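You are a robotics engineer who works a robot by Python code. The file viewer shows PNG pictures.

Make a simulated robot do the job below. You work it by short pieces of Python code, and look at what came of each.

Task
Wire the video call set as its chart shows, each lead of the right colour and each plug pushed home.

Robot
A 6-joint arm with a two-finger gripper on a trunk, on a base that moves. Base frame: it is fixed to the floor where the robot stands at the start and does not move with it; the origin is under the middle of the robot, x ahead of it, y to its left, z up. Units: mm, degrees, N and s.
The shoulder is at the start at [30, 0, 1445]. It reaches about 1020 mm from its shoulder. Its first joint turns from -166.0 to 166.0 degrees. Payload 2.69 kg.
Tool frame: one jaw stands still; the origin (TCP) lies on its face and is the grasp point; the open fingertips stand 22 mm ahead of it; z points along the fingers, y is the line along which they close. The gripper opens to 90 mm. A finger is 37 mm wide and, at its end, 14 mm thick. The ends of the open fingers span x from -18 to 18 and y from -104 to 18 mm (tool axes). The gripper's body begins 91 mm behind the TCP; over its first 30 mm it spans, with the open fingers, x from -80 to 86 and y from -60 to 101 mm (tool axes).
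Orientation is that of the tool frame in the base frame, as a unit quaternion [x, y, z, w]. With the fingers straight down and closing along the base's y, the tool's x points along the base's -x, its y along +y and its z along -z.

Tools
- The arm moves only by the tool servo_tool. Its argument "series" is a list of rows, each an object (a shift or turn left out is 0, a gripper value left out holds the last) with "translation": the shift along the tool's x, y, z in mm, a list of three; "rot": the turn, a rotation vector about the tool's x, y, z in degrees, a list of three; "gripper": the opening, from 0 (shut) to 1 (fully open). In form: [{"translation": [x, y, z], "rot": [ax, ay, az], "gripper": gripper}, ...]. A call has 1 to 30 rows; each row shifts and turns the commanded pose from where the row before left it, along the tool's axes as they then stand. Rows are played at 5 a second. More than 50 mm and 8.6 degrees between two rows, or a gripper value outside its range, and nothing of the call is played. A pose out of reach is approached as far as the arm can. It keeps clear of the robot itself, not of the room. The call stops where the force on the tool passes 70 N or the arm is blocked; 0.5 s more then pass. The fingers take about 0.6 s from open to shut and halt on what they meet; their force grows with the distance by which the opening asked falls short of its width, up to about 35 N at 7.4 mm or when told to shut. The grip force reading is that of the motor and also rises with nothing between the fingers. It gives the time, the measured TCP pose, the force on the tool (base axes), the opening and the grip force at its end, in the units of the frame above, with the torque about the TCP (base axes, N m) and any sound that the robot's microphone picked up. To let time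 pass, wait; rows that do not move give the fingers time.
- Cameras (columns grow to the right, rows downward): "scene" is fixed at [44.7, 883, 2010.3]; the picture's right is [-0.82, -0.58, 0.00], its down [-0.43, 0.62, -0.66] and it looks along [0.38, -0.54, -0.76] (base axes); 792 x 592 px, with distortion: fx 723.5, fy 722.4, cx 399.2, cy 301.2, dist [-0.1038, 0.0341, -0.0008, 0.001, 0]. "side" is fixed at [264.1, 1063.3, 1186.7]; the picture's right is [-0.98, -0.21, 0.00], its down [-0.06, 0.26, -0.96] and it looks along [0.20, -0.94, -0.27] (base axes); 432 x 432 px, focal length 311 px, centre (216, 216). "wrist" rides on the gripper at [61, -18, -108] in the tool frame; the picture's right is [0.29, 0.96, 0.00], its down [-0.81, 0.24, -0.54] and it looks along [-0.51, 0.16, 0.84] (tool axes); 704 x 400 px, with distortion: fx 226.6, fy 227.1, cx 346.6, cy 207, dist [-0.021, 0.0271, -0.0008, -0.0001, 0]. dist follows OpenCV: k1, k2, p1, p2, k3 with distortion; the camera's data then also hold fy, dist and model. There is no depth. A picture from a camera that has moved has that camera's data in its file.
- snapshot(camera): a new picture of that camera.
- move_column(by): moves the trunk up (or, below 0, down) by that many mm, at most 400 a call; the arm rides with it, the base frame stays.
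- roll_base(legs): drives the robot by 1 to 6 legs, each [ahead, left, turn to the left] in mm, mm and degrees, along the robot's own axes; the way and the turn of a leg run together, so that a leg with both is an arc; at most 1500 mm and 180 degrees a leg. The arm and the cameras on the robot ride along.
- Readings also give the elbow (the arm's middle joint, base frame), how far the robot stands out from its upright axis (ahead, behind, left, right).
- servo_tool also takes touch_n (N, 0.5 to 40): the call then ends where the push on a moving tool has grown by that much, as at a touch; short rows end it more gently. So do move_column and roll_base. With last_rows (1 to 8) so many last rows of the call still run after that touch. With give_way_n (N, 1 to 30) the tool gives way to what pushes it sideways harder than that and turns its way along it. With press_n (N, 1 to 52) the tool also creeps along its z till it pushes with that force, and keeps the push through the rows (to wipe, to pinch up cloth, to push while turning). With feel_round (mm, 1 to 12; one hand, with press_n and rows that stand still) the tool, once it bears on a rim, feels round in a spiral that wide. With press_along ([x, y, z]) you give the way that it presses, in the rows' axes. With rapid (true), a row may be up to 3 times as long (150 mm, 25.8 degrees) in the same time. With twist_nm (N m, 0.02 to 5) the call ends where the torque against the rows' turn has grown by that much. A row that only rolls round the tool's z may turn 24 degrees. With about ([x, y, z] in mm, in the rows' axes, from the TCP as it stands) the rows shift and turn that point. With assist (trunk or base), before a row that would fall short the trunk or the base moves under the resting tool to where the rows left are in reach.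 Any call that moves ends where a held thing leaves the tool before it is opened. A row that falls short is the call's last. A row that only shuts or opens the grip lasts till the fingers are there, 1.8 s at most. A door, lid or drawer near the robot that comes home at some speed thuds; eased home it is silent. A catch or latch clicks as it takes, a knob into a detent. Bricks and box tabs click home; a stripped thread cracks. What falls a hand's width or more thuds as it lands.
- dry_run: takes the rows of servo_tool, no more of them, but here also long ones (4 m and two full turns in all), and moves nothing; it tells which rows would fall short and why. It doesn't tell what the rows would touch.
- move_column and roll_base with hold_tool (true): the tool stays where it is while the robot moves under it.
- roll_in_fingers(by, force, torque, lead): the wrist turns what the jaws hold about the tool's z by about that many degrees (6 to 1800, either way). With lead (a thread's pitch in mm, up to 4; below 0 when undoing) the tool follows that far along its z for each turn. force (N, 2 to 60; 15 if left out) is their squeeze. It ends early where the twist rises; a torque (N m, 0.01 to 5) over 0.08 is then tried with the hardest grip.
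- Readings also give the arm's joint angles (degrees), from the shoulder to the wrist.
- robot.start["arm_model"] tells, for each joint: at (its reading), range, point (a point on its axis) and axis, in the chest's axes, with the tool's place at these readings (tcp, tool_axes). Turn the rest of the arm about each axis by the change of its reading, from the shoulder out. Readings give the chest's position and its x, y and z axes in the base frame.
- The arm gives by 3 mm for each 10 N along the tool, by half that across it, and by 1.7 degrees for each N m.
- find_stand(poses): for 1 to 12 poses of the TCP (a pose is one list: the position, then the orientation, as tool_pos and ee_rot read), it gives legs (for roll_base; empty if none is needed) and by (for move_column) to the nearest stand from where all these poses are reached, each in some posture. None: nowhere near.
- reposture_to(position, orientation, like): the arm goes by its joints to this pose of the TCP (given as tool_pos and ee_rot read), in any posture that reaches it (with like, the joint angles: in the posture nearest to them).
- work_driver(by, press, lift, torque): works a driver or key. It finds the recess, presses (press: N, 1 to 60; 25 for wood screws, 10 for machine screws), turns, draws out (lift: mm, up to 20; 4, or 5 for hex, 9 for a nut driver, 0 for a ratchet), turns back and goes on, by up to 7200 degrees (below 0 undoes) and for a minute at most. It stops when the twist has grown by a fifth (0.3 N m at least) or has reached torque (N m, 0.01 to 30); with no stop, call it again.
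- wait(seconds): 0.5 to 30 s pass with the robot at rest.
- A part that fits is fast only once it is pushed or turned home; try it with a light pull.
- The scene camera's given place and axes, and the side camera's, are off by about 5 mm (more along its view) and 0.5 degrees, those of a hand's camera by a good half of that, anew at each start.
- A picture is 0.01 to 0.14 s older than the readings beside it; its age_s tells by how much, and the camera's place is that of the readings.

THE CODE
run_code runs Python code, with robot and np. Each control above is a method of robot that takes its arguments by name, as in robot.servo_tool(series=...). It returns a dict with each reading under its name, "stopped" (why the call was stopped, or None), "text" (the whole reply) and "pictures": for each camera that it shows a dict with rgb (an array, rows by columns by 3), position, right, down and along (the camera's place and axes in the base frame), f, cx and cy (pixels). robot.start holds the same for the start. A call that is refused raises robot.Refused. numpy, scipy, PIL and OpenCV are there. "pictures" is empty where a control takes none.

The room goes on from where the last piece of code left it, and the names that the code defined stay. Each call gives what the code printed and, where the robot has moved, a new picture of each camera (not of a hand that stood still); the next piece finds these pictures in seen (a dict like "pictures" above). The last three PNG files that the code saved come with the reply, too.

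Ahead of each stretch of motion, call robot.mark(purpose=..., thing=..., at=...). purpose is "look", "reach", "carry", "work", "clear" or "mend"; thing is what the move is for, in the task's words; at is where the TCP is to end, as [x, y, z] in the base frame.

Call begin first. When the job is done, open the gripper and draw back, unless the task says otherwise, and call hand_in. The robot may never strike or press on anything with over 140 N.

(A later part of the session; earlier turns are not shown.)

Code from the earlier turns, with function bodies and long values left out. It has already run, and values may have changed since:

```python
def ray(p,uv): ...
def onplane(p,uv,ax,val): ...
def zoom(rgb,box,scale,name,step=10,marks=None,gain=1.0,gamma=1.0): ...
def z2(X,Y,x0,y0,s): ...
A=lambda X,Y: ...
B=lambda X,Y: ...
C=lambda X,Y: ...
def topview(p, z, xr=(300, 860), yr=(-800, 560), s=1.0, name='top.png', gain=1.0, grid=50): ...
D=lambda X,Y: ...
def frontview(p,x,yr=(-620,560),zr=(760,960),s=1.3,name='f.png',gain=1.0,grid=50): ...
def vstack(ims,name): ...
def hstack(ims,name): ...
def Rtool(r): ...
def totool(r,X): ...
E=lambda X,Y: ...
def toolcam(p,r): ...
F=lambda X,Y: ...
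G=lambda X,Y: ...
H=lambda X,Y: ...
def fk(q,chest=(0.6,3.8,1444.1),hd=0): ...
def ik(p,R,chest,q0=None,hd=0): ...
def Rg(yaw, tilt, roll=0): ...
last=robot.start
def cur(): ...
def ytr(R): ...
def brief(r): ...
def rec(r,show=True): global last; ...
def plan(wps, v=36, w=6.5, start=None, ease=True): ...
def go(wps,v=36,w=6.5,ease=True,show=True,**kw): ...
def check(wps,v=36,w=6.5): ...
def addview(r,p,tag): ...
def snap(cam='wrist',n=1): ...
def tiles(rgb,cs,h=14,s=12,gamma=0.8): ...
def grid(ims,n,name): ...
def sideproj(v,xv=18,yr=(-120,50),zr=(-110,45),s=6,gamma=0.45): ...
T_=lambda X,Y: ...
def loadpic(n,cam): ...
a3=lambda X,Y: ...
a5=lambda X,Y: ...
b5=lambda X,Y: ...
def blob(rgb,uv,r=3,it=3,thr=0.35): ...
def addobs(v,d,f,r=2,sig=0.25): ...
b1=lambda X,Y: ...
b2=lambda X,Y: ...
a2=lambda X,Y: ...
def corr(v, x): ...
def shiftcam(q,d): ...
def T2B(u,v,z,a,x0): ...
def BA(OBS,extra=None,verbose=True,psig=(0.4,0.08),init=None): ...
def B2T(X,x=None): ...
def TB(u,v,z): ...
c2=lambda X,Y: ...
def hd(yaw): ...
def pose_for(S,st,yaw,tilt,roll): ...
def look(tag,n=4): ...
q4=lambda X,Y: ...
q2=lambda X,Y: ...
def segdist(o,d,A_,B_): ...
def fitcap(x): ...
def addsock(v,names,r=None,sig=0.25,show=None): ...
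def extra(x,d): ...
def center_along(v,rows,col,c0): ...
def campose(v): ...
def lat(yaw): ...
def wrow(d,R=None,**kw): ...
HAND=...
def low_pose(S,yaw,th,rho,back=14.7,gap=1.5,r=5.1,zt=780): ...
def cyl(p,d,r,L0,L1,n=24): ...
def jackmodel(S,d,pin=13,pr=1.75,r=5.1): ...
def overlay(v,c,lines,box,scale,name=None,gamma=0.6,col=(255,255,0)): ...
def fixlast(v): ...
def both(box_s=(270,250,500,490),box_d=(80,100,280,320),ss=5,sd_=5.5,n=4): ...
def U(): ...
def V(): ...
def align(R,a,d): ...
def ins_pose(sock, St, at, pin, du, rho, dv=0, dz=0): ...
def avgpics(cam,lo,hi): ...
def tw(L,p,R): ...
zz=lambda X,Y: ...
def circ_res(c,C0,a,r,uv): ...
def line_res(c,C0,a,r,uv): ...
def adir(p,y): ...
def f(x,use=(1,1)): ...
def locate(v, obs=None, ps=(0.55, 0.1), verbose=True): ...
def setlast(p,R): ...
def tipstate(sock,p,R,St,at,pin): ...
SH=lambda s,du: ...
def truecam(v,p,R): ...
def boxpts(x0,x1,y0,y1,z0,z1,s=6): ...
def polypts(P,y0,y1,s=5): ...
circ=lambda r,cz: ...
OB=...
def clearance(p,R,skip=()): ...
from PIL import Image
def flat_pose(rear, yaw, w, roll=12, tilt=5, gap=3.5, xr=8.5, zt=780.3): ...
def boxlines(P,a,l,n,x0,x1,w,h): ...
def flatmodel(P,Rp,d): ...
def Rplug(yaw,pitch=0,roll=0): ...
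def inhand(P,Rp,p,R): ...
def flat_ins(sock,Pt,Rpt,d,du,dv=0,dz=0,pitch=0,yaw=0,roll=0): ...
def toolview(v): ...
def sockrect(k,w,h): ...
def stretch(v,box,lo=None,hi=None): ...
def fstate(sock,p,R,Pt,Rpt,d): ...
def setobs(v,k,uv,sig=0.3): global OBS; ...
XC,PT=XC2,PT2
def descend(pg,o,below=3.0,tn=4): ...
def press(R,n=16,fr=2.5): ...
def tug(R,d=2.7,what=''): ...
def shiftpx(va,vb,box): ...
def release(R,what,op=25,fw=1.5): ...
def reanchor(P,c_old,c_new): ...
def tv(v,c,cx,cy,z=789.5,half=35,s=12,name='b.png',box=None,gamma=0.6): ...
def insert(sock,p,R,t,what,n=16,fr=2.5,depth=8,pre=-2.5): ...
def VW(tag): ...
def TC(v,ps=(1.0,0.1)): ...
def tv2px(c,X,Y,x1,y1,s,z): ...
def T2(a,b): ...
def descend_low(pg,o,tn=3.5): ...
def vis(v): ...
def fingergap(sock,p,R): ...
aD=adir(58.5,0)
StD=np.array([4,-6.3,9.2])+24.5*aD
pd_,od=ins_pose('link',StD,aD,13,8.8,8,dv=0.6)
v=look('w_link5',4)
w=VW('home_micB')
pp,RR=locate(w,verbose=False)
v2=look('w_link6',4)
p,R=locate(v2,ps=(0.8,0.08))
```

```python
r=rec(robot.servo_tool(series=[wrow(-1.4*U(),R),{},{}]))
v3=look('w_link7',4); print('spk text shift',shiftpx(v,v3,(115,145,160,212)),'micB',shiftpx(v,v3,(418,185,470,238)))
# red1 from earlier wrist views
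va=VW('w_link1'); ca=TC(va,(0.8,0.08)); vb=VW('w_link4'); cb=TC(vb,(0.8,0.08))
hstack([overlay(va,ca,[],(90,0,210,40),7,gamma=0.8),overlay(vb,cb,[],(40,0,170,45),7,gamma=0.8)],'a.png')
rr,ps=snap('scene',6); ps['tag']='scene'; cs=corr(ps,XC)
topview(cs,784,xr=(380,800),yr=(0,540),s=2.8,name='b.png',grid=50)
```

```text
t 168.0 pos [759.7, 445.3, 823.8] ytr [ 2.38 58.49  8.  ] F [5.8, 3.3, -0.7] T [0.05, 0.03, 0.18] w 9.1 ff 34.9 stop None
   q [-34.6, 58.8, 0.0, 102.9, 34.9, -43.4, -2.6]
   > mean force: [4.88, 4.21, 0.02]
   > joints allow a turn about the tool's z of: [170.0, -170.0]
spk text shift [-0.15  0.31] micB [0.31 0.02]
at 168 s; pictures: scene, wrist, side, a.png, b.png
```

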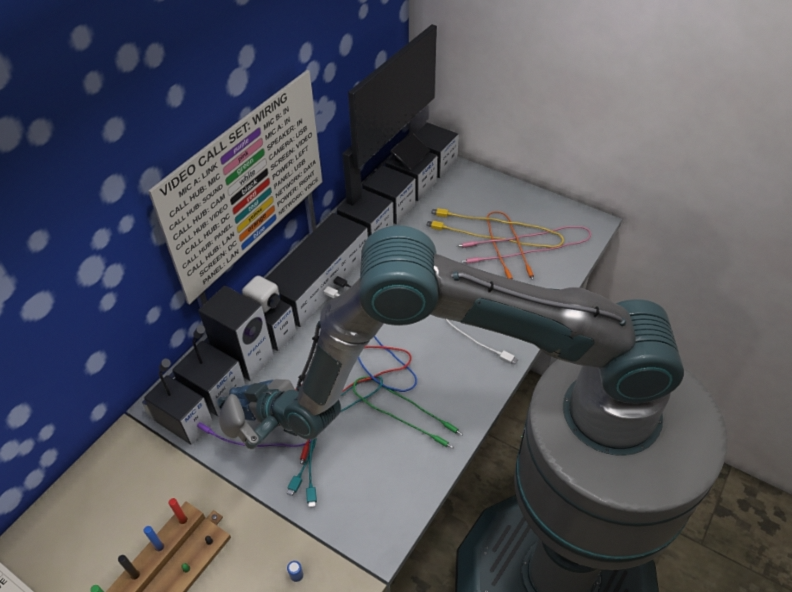

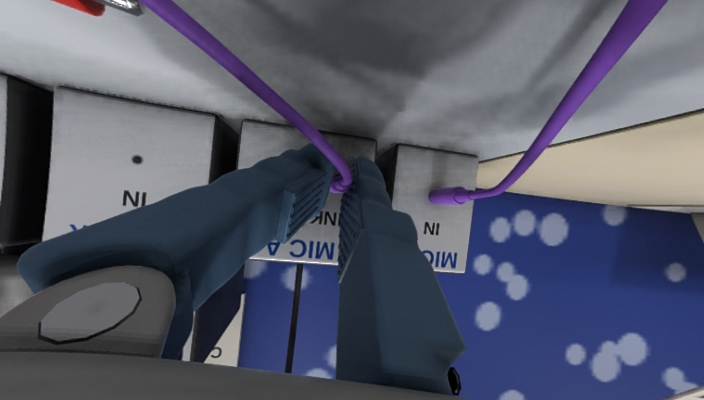

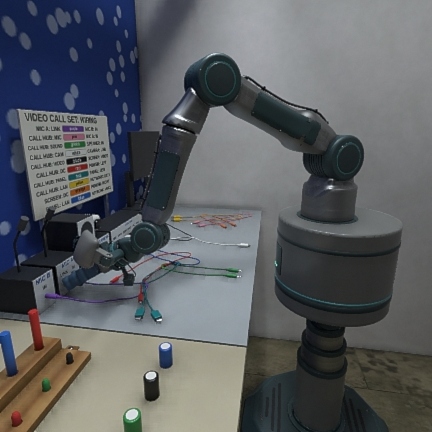

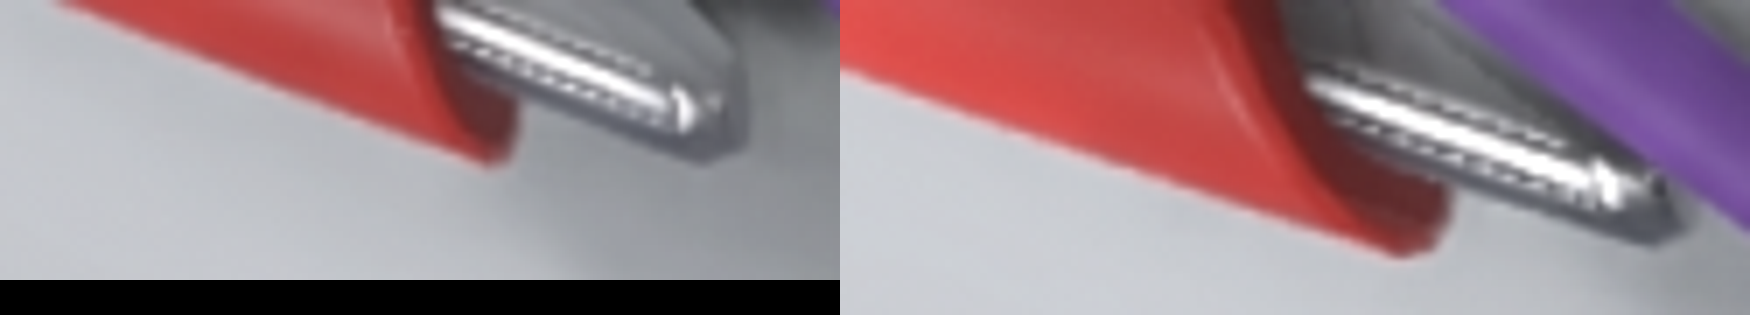

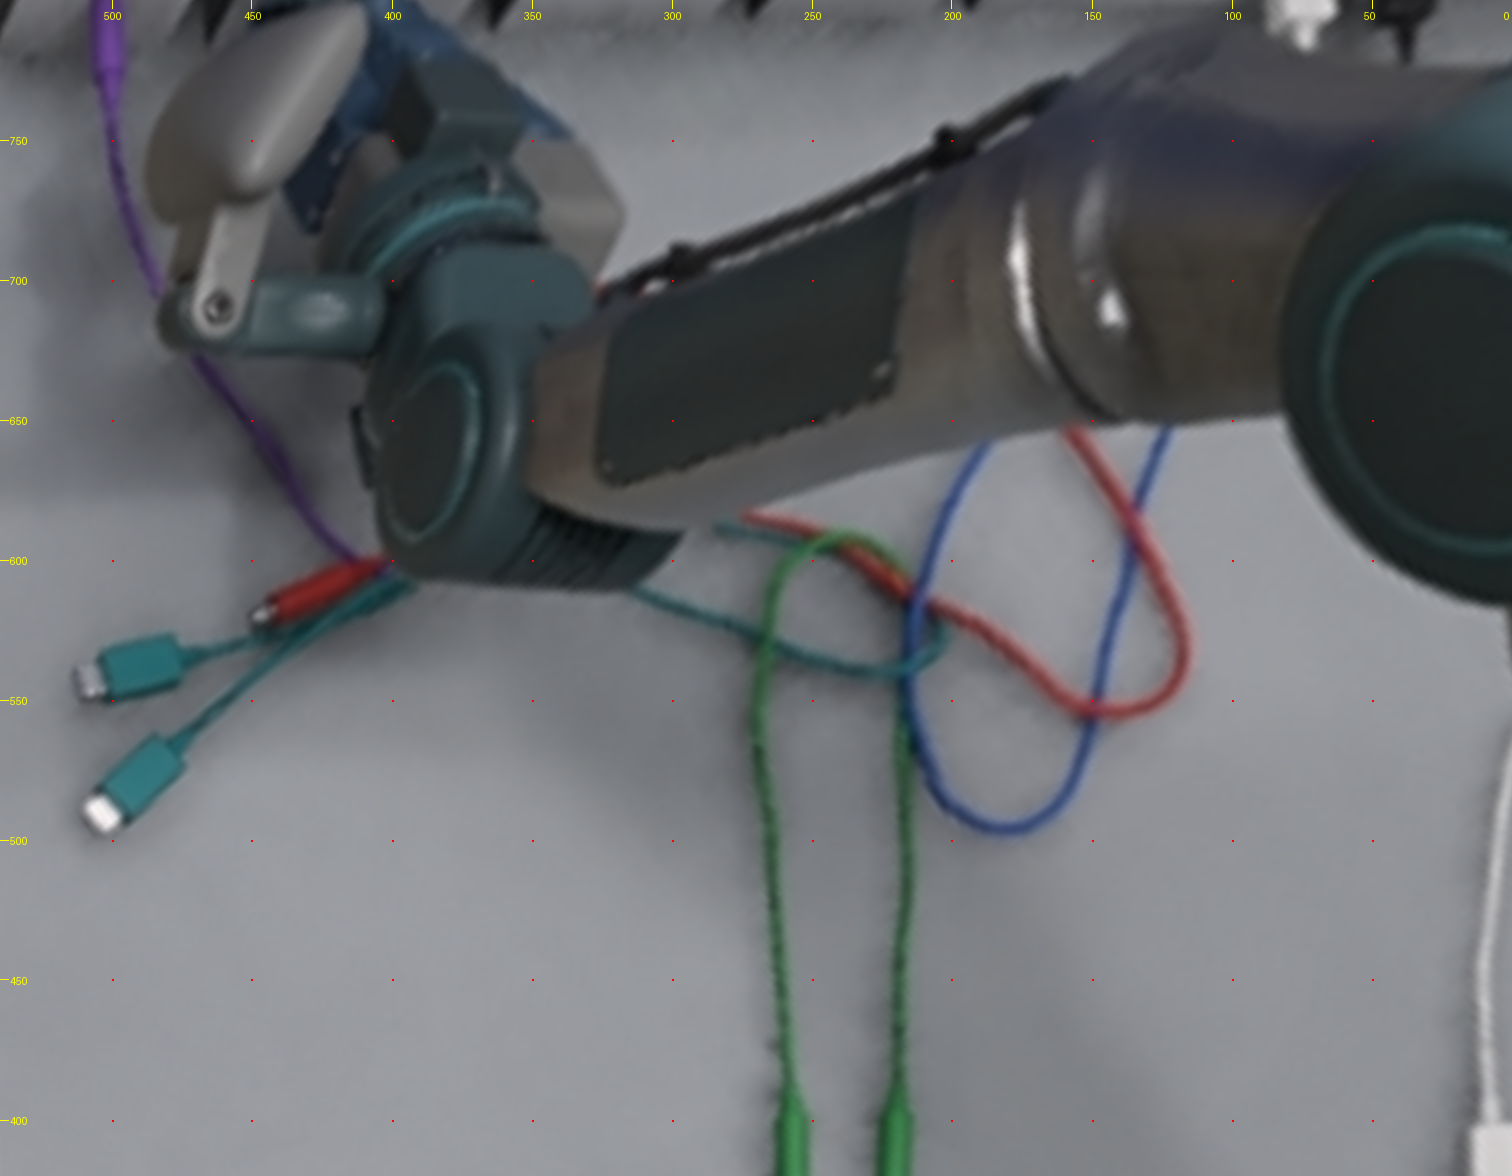

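```python
for uv in [(277.9,403.5),(280.5,401.9),(291.9,393.1)]: print(onplane(cs,uv,2,785.4))
Sr=np.array([703,364,785.4]); yr_=79
def barrel(S,d): return jackmodel(S,d,9.5,2.75,5.1)
vb=VW('w_link7'); addsock(vb,['spk']); cb=TC(vb,(0.8,0.08)); 
hstack([overlay(va,ca,barrel(Sr,hd(yr_)),(70,0,210,40),6,gamma=0.8),overlay(vb,cb,barrel(Sr,hd(yr_)),(20,0,170,45),6,gamma=0.8)],'a.png')
vv=VW('w_hCAM1b'); overlay(vv,TC(vv),barrel(Sr,hd(yr_)),(590,130,650,185),14,'b.png',gamma=0.8)
pg,Rl=low_pose(Sr,yr_,58.5,12,back=14,gap=2.8,zt=780.3); print(pg,clearance(pg,Rl))
p,R=cur()
wps=[(p+[-14,0,16],None),(p+[-35,-25,42],(18,58.5,9)),(pg+[0,15,55],(62,58.5,12)),(pg+[0,0,30],(yr_,58.5,12)),(pg+[0,0,14],None)]
check(wps,v=26,w=7)
```

```text
[702.63 374.34 785.4 ]
[700.85 368.4  785.4 ]
[695.79 338.82 785.4 ]
spk [140.09 158.58] [-3.24  0.71]
[695.23 341.99 806.97] [(np.float64(9.2), 'cam', 'table'), (np.float64(13.6), 'finger', 'table'), (np.float64(30.5), 'finger', 'boxes')]
0 [751.62 445.3  832.94   2.38  58.49   8.  ] [-35.43  57.76   0.   104.01  36.07 -43.31  -3.07] 0.0
1 [737.35 440.82 851.25   5.13  58.49   8.18] [-34.92  54.34   0.   108.63  31.27 -43.77  -0.67] 0.0
2 [730.18 430.24 861.63  11.69  58.5    8.59] [-31.69  51.91   0.   112.89  18.21 -44.3    4.55] 0.0
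3 [724.47 419.93 865.8   18.24  58.5    9.02] [-28.06  50.65   0.   115.66   5.22 -45.28   9.1 ] 0.0
4 [718.22 409.75 865.72  24.79  58.5    9.51] [-24.24  50.22   0.   117.38  -7.48 -46.67  12.98] 0.0
5 [712.1  399.45 865.49  31.34  58.5   10.09] [-20.29  50.07   0.   118.19 -19.95 -47.9   16.42] 0.0
6 [706.44 389.27 865.09  37.88  58.5   10.68] [-16.41  50.19   0.   118.03 -32.26 -48.9   19.76] 0.0
7 [701.59 379.47 864.51  44.43  58.5   11.22] [-12.78  50.58   0.   116.91 -44.4  -49.76  23.27] 0.0
8 [697.89 370.28 863.74  50.98  58.5   11.67] [ -9.56  51.25   0.   114.85 -56.25 -50.69  27.05] 0.0
9 [695.69 361.98 862.76  57.55  58.5   11.94] [ -6.88  52.21   0.   111.92 -67.63 -51.92  31.04] 0.0
10 [695.23 354.86 861.24  64.12  58.5   12.  ] [ -4.8   53.51   0.   108.17 -78.29 -53.66  34.99] 0.0
11 [695.23 348.9  856.21  70.69  58.5   12.  ] [ -3.27  55.47   0.   103.72 -87.88 -56.05  38.4 ] 0.0
12 [695.23 343.39 845.94  77.26  58.5   12.  ] [ -2.19  58.25   0.    98.6  -96.4  -59.    41.04] 0.0
13 [695.23 341.99 828.29  79.    58.5   12.  ] [ -1.97  60.84   0.    96.29 -97.98 -59.72  40.6 ] 0.0
14 [695.23 341.99 820.97  79.    58.5   12.  ] [ -1.97  61.75   0.    95.83 -97.73 -59.66  40.09] 0.0
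at 168 s; pictures: a.png, b.png
```

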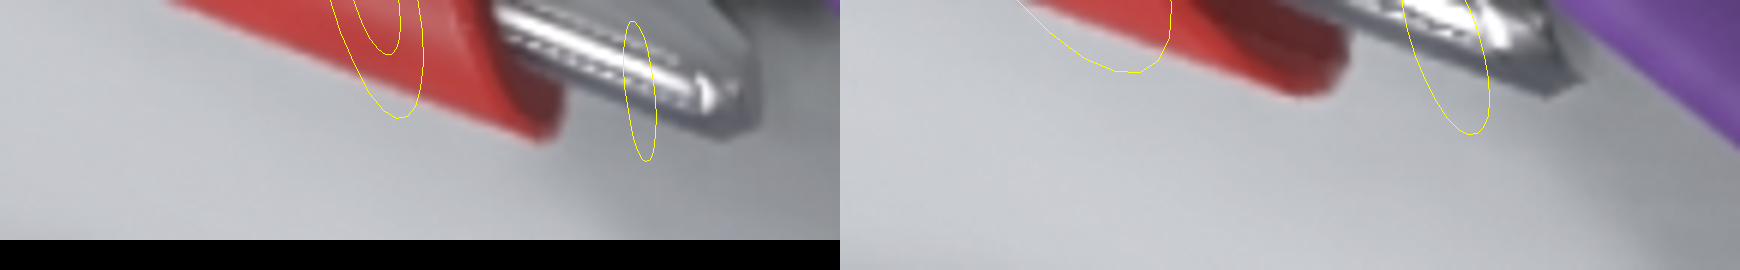

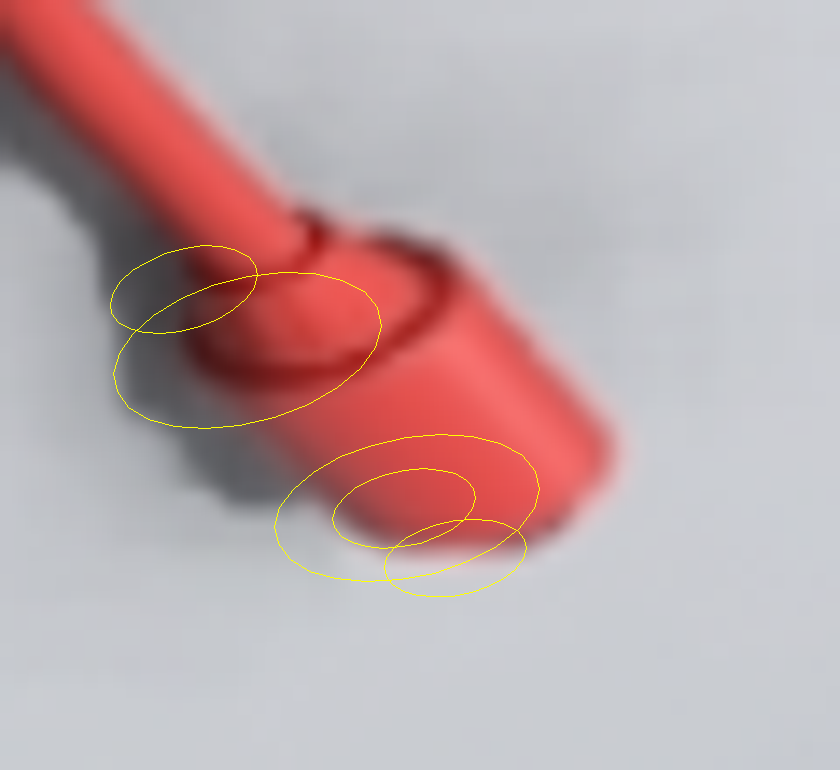

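```python
Sr=np.array([701.3,368.8,785.4]); yr_=79.5
def barrel(S,d): return jackmodel(S,d,8,2.75,5.1)
hstack([overlay(va,ca,barrel(Sr,hd(yr_)),(100,0,210,40),7,gamma=0.8),overlay(vb,cb,barrel(Sr,hd(yr_)),(50,0,170,40),7,gamma=0.8)],'a.png')
overlay(vv,TC(vv),barrel(Sr,hd(yr_)),(590,130,650,185),12,'b.png',gamma=0.8)
```

```text
at 168 s; pictures: a.png, b.png
```

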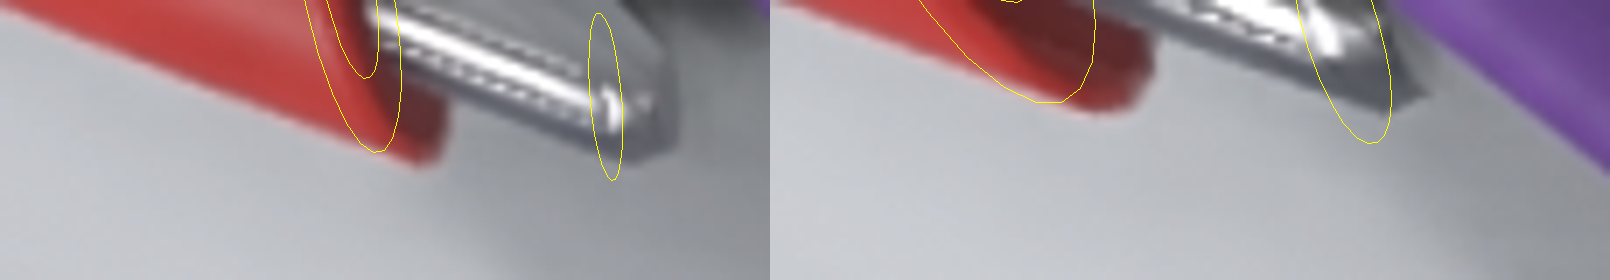

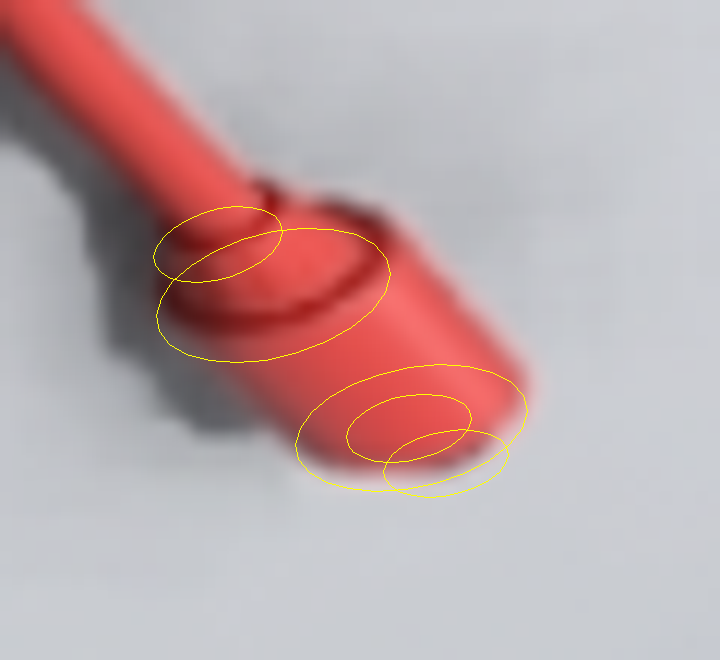

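```python
Sr=np.array([700.6,370.0,785.4]); yr_=79.5
p,R=cur()
r=release(R,'purple plug in MIC A: LINK',op=16,fw=2.4)
pg,Rl=low_pose(Sr,yr_,58.5,12,back=14.2,gap=2.8,zt=780.3); print(pg)
p,R=cur()
wps=[(p+[-10,1,18],None),(p+[-35,-22,44],(18,58.5,9)),(pg+[0,15,55],(62,58.5,12)),(pg+[0,0,30],(yr_,58.5,12)),(pg+[0,0,14],None)]
robot.mark(purpose='reach',thing='red lead plug',at=pg.tolist())
r=go(wps,v=26,w=7)
v=look('w_red1a',5); c=corr(v,XC); print(vis(v))
overlay(v,c,barrel(Sr,hd(yr_)),(300,105,380,175),12,'a.png',gamma=0.7)
```

```text
t 168.7 pos [758.8, 444.8, 823.5] ytr [ 2.63 58.4   8.  ] F [0.2, 3.1, -1.6] T [-0.02, 0.01, 0.07] w 16.4 ff 0.1 stop None
   q [-34.5, 58.8, 0.0, 102.8, 34.7, -43.1, -2.7]
   > joints allow a turn about the tool's z of: [170.0, -170.0]
[692.98 347.72 806.97]
t 172.2 pos [691.2, 346.4, 821.2] ytr [79.03 58.66 11.78] F [0.3, -0.6, 0.3] T [-0.04, 0.04, 0.0] w 16.4 ff 0.1 stop None
   q [-2.2, 61.1, 0.0, 96.8, -97.0, -59.5, 39.2]
   > joints allow a turn about the tool's z of: [130.0, -210.0]
   rows 15 err [-1.78 -1.32  0.23] [-0.47  0.16 -0.22]
{'micB': [281, 191], 'link': [255, 188], 'micA': [233, 185], 'spk': [135, 172]}
at 172 s; pictures: scene, wrist, side, a.png
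```

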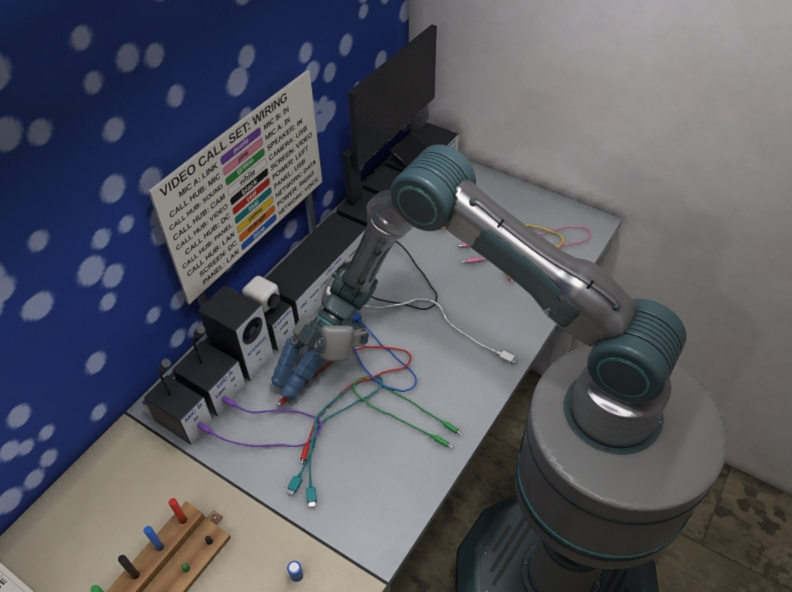

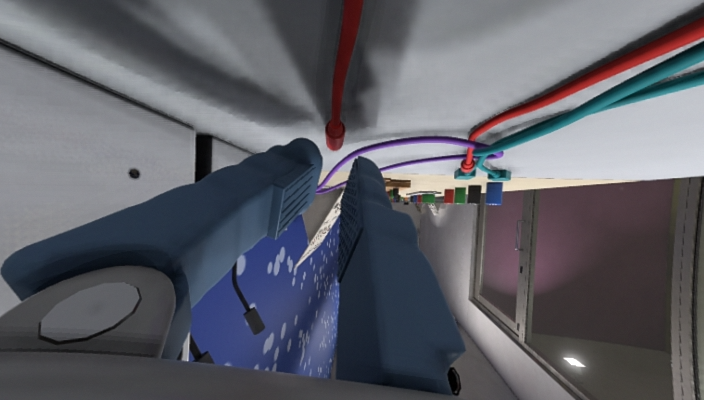

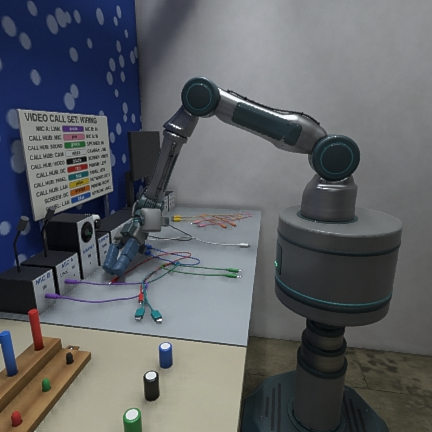

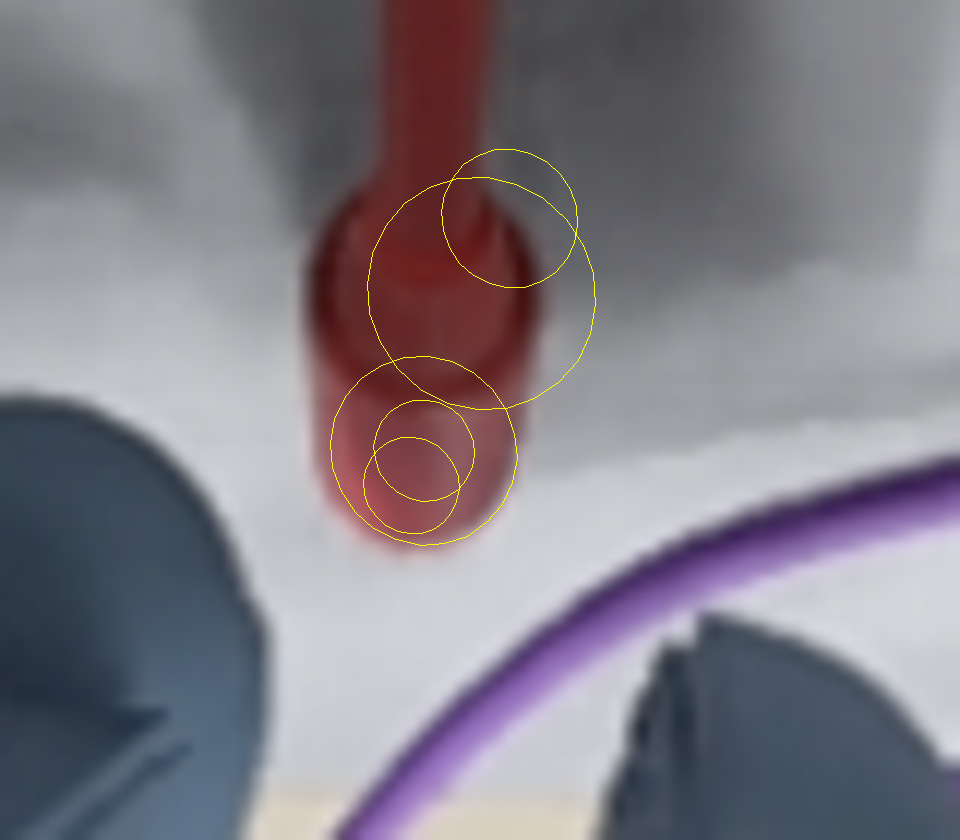

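```python
def refit_round(c,S,yaw,rear_px,front_px):
    d=hd(yaw); out=[]
    for P,uv in ((S-28*d,rear_px),(S,front_px)):
        rr_=ray(c,uv); out.append(c['position']+rr_*((P-c['position'])@d)/(rr_@d))
    y=np.degrees(np.arctan2(*(out[1]-out[0])[1::-1])); print('rear',out[0],'front',out[1],'yaw',y)
    return np.r_[out[1][:2],S[2]],y
ms=addsock(v,['spk']); p,R=locate(v,ps=(0.8,0.08)); setlast(p,R); tc=truecam(v,p,R)
Sr,yr_=refit_round(tc,Sr,yr_,z2(425,292,300,105,12),z2(415,455,300,105,12))
pg,Rl=low_pose(Sr,yr_,58.5,12,back=14.2,gap=2.8,zt=780.3); print(pg,pg-p,clearance(pg,Rl))
def touch_low(pg,o):
    rows,Q=plan([(pg+[0,0,3],o)],v=4,w=2,ease=False)
    return rec(robot.servo_tool(series=rows+[wrow([0,0,-1.3],Rg(*o))]*7,touch_n=4.5))
r=touch_low(pg,(yr_,58.5,12))
v=look('w_red1b',3); ms=addsock(v,['spk']); p,R=locate(v,ps=(0.8,0.08)); setlast(p,R); tc=truecam(v,p,R)
overlay(v,tc,barrel(Sr,hd(yr_)),(290,120,400,200),9,'a.png',gamma=0.7); print(p+R@np.array([15.4,0,22]))
```

```text
spk [135.1  172.35] [-1.2   1.06]
locate d [-0.27  0.24 -0.49 -0.01  0.01  0.01] res [ 0.1 -0.1] p [689.15 345.16 821.12] [79.09 58.54 11.78]
rear [697.68 342.06 785.1 ] front [700.77 369.97 785.19] yaw 83.68977318031227
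[694.8  347.2  806.97] [  5.65   2.03 -14.15] [(np.float64(9.2), 'cam', 'table'), (np.float64(13.6), 'finger', 'table'), (np.float64(28.3), 'finger', 'boxes')]
t 174.8 pos [698.7, 351.0, 806.5] ytr [84.03 58.49 11.99] F [-1.3, 1.0, 2.6] T [0.01, -0.06, 0.03] w 15.9 ff 0.0 stop stopped in row 10: the force on the tool changed by as much as was asked; the commanded pose now lies on the row's line, as far along as the tool got
   q [-2.4, 64.8, 0.0, 90.6, -102.6, -61.7, 41.9]
   > joints allow a turn about the tool's z of: [130.0, -210.0]
   > stopped in row 10: the force on the tool changed by as much as was asked; the commanded pose now lies on the row's line, as far along as the tool got
spk [129.8  210.62] [-1.22  1.28]
locate d [-0.22  0.24 -0.49 -0.01  0.01  0.01] res [ 0.1 -0.1] p [697.52 350.13 804.29] [83.85 58.5  11.93]
[693.61 361.33 780.2 ]
at 175 s; pictures: scene, wrist, side, a.png
```

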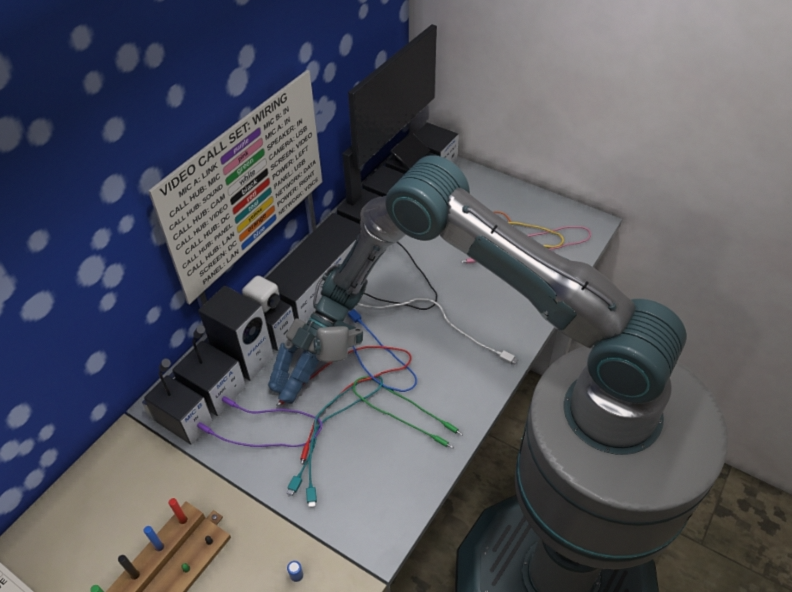

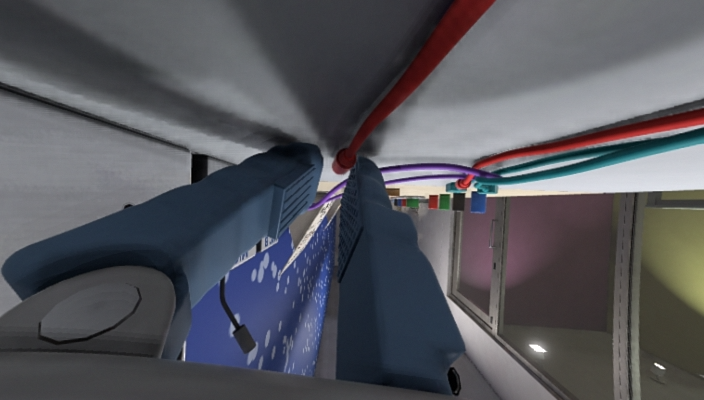

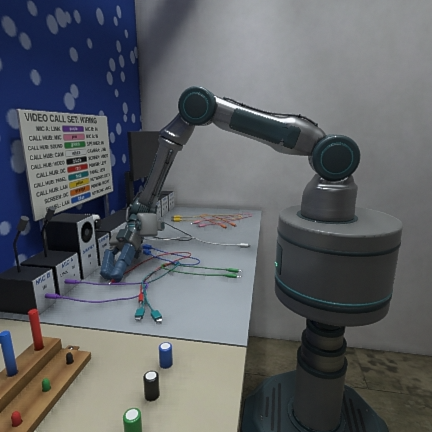

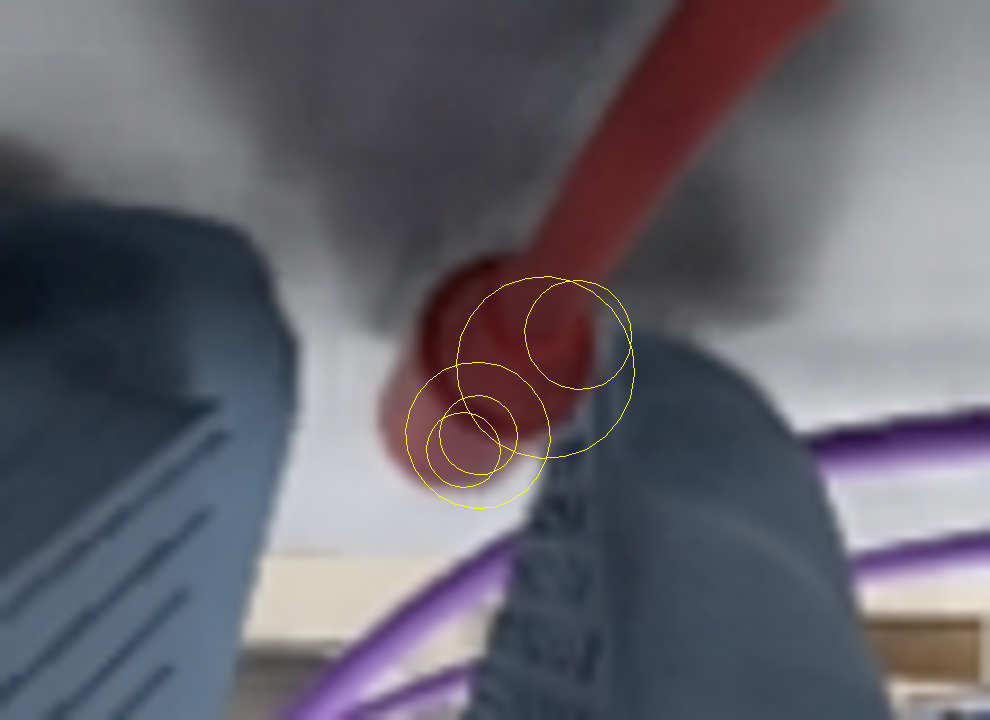

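```python
def close_low(R,pre=None,op=3.5):
    rows=(pre or [])+[wrow([0,0,-1.8],R,gripper=12/90),wrow([0,0,-1.6],R),{},{'gripper':op/90},{},{}]
    return rec(robot.servo_tool(series=rows))
d=-3.9*hd(yr_)+0.5*lat(yr_)
r=close_low(R,[wrow(d*0.5+[0,0,1.5],R),wrow(d*0.5,R),wrow([0,0,-1.3],R)])
v=look('w_red1c',5); ms=addsock(v,['spk']); p,R=locate(v,ps=(0.8,0.08)); setlast(p,R); tc=truecam(v,p,R)
at=adir(58.5,-4); St=np.array([17,-5.85,6.6])+28*at
overlay(v,toolview(v),barrel(St,at),(315,135,385,190),14,'a.png',gamma=0.6); print(R.T@(Sr-28*hd(yr_)-p))
```

```text
t 176.9 pos [698.9, 346.1, 804.1] ytr [83.81 58.47 11.93] F [0.5, 0.2, 4.6] T [0.06, 0.05, -0.05] w 8.0 ff 26.1 stop None
   q [-2.0, 64.9, 0.0, 90.7, -102.7, -61.8, 41.6]
   > mean force: [0.46, -0.6, 4.0]
   > joints allow a turn about the tool's z of: [130.0, -210.0]
spk [137.17 210.32] [2.61 1.47]
locate d [ 0.62 -0.46 -0.59 -0.01  0.01 -0.02] res [-0.1 -0.1] p [696.8  344.35 804.  ] [83.72 58.66 11.91]
[16.44 -4.94  7.56]
at 177 s; pictures: scene, wrist, side, a.png
```

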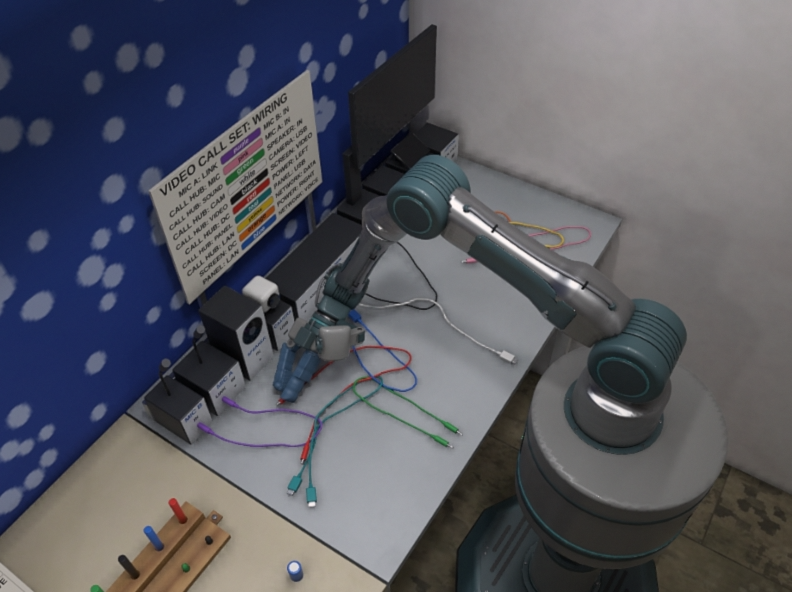

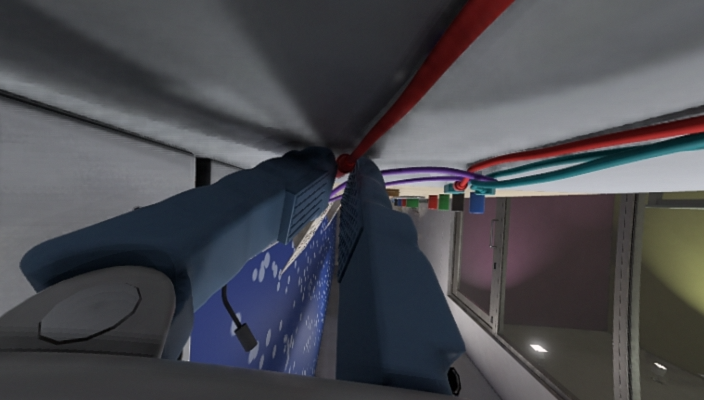

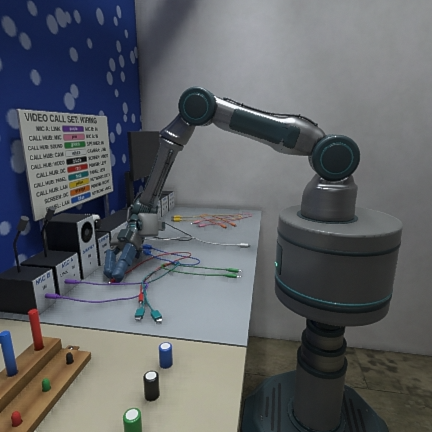

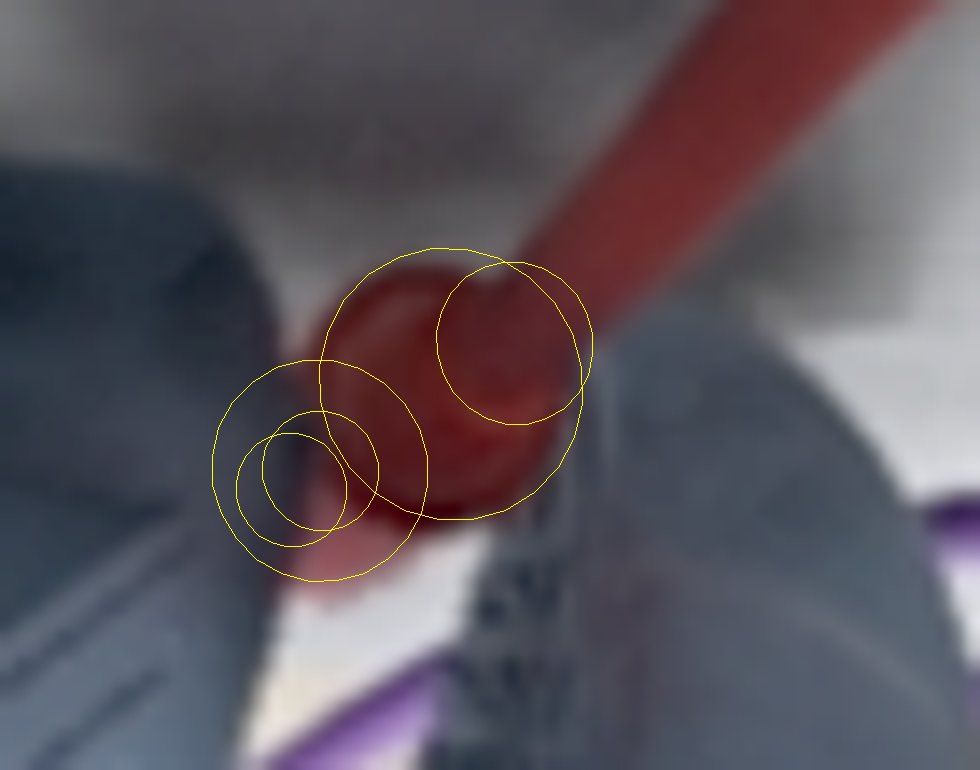

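```python
rr,ps=snap('scene',4); ps['tag']='scene'; cs=corr(ps,XC)
Image.fromarray(ps['rgb']).resize((1584,1184),Image.BICUBIC).save('a.png')
topview(cs,784,xr=(320,860),yr=(-560,600),s=1.5,name='b.png',gain=1.2)
v=look('w_red1d'); 
Image.fromarray((255*(v['rgb']/255.)**0.7).astype(np.uint8)).resize((1408,800),Image.BICUBIC).save('c.png')
print(last['text'])
print(OB, HAND)
```

```text
clock: 176.9
tool_pos: [698.9, 346.1, 804.1]
ee_rot: [-0.542, 0.68, 0.392, 0.301]
wrist_force: [0.5, 0.2, 4.6]
mean force: [0.46, -0.6, 4.0]
wrist_torque: [0.06, 0.05, -0.05]
width: 8.0
finger_force: 26.1
joint angles: [-2.0, 64.9, 0.0, 90.7, -102.7, -61.8, 41.6]
elbow: [508.0, 135.6, 1251.4]
joints allow a turn about the tool's z of: [130.0, -210.0]
trunk travel left (down, up): [-185.0, 355.0]
robot x, y, heading: [92.4, 118.9, 0.0]
stands out: [670.0, 270.0, 270.0, 270.0]
chest position: [97.9, 120.1, 1115.6]
chest axes: [[1.0, 0.0017, -0.0035], [-0.0017, 1.0, -0.0001], [0.0035, 0.0001, 1.0]]
{'boxes': (0, 100, -498, 543, 700, 869), 'speaker': (0, 100, 286, 367, 700, 954), 'cube': (27, 76, 212, 271, 869, 931), 'lens': (15, 27, 225, 258, 890, 925), 'screen': (54, 72, -462, -122, 981, 1180), 'post': (60, 80, -150, -118, 869, 1000), 'panel': (8, 85, -388, -298, 869, 917), 'chart': (126, 140, -90, 362, 940, 1240), 'wall': (-600, 200, -700, -531, 0, 2000), 'back': (150, 300, -700, 900, 0, 2000), 'table': (-465, 150, -528, 548, 700, 780)} {'F+': (18.5, 0, 22), 'F-': (-18.5, 0, 22), 'cam1': (86, -18, -119), 'cam1b': (83, -30, -119), 'cam2': (72, -30, -101), 'cam2b': (72, -6, -101), 'body': (24, -60, -91), 'body2': (24, -60, -125), 'wrist': (45, -50, -238), 'grey': (-3, 90, -118)}
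at 177 s; pictures: a.png, b.png, c.png
```

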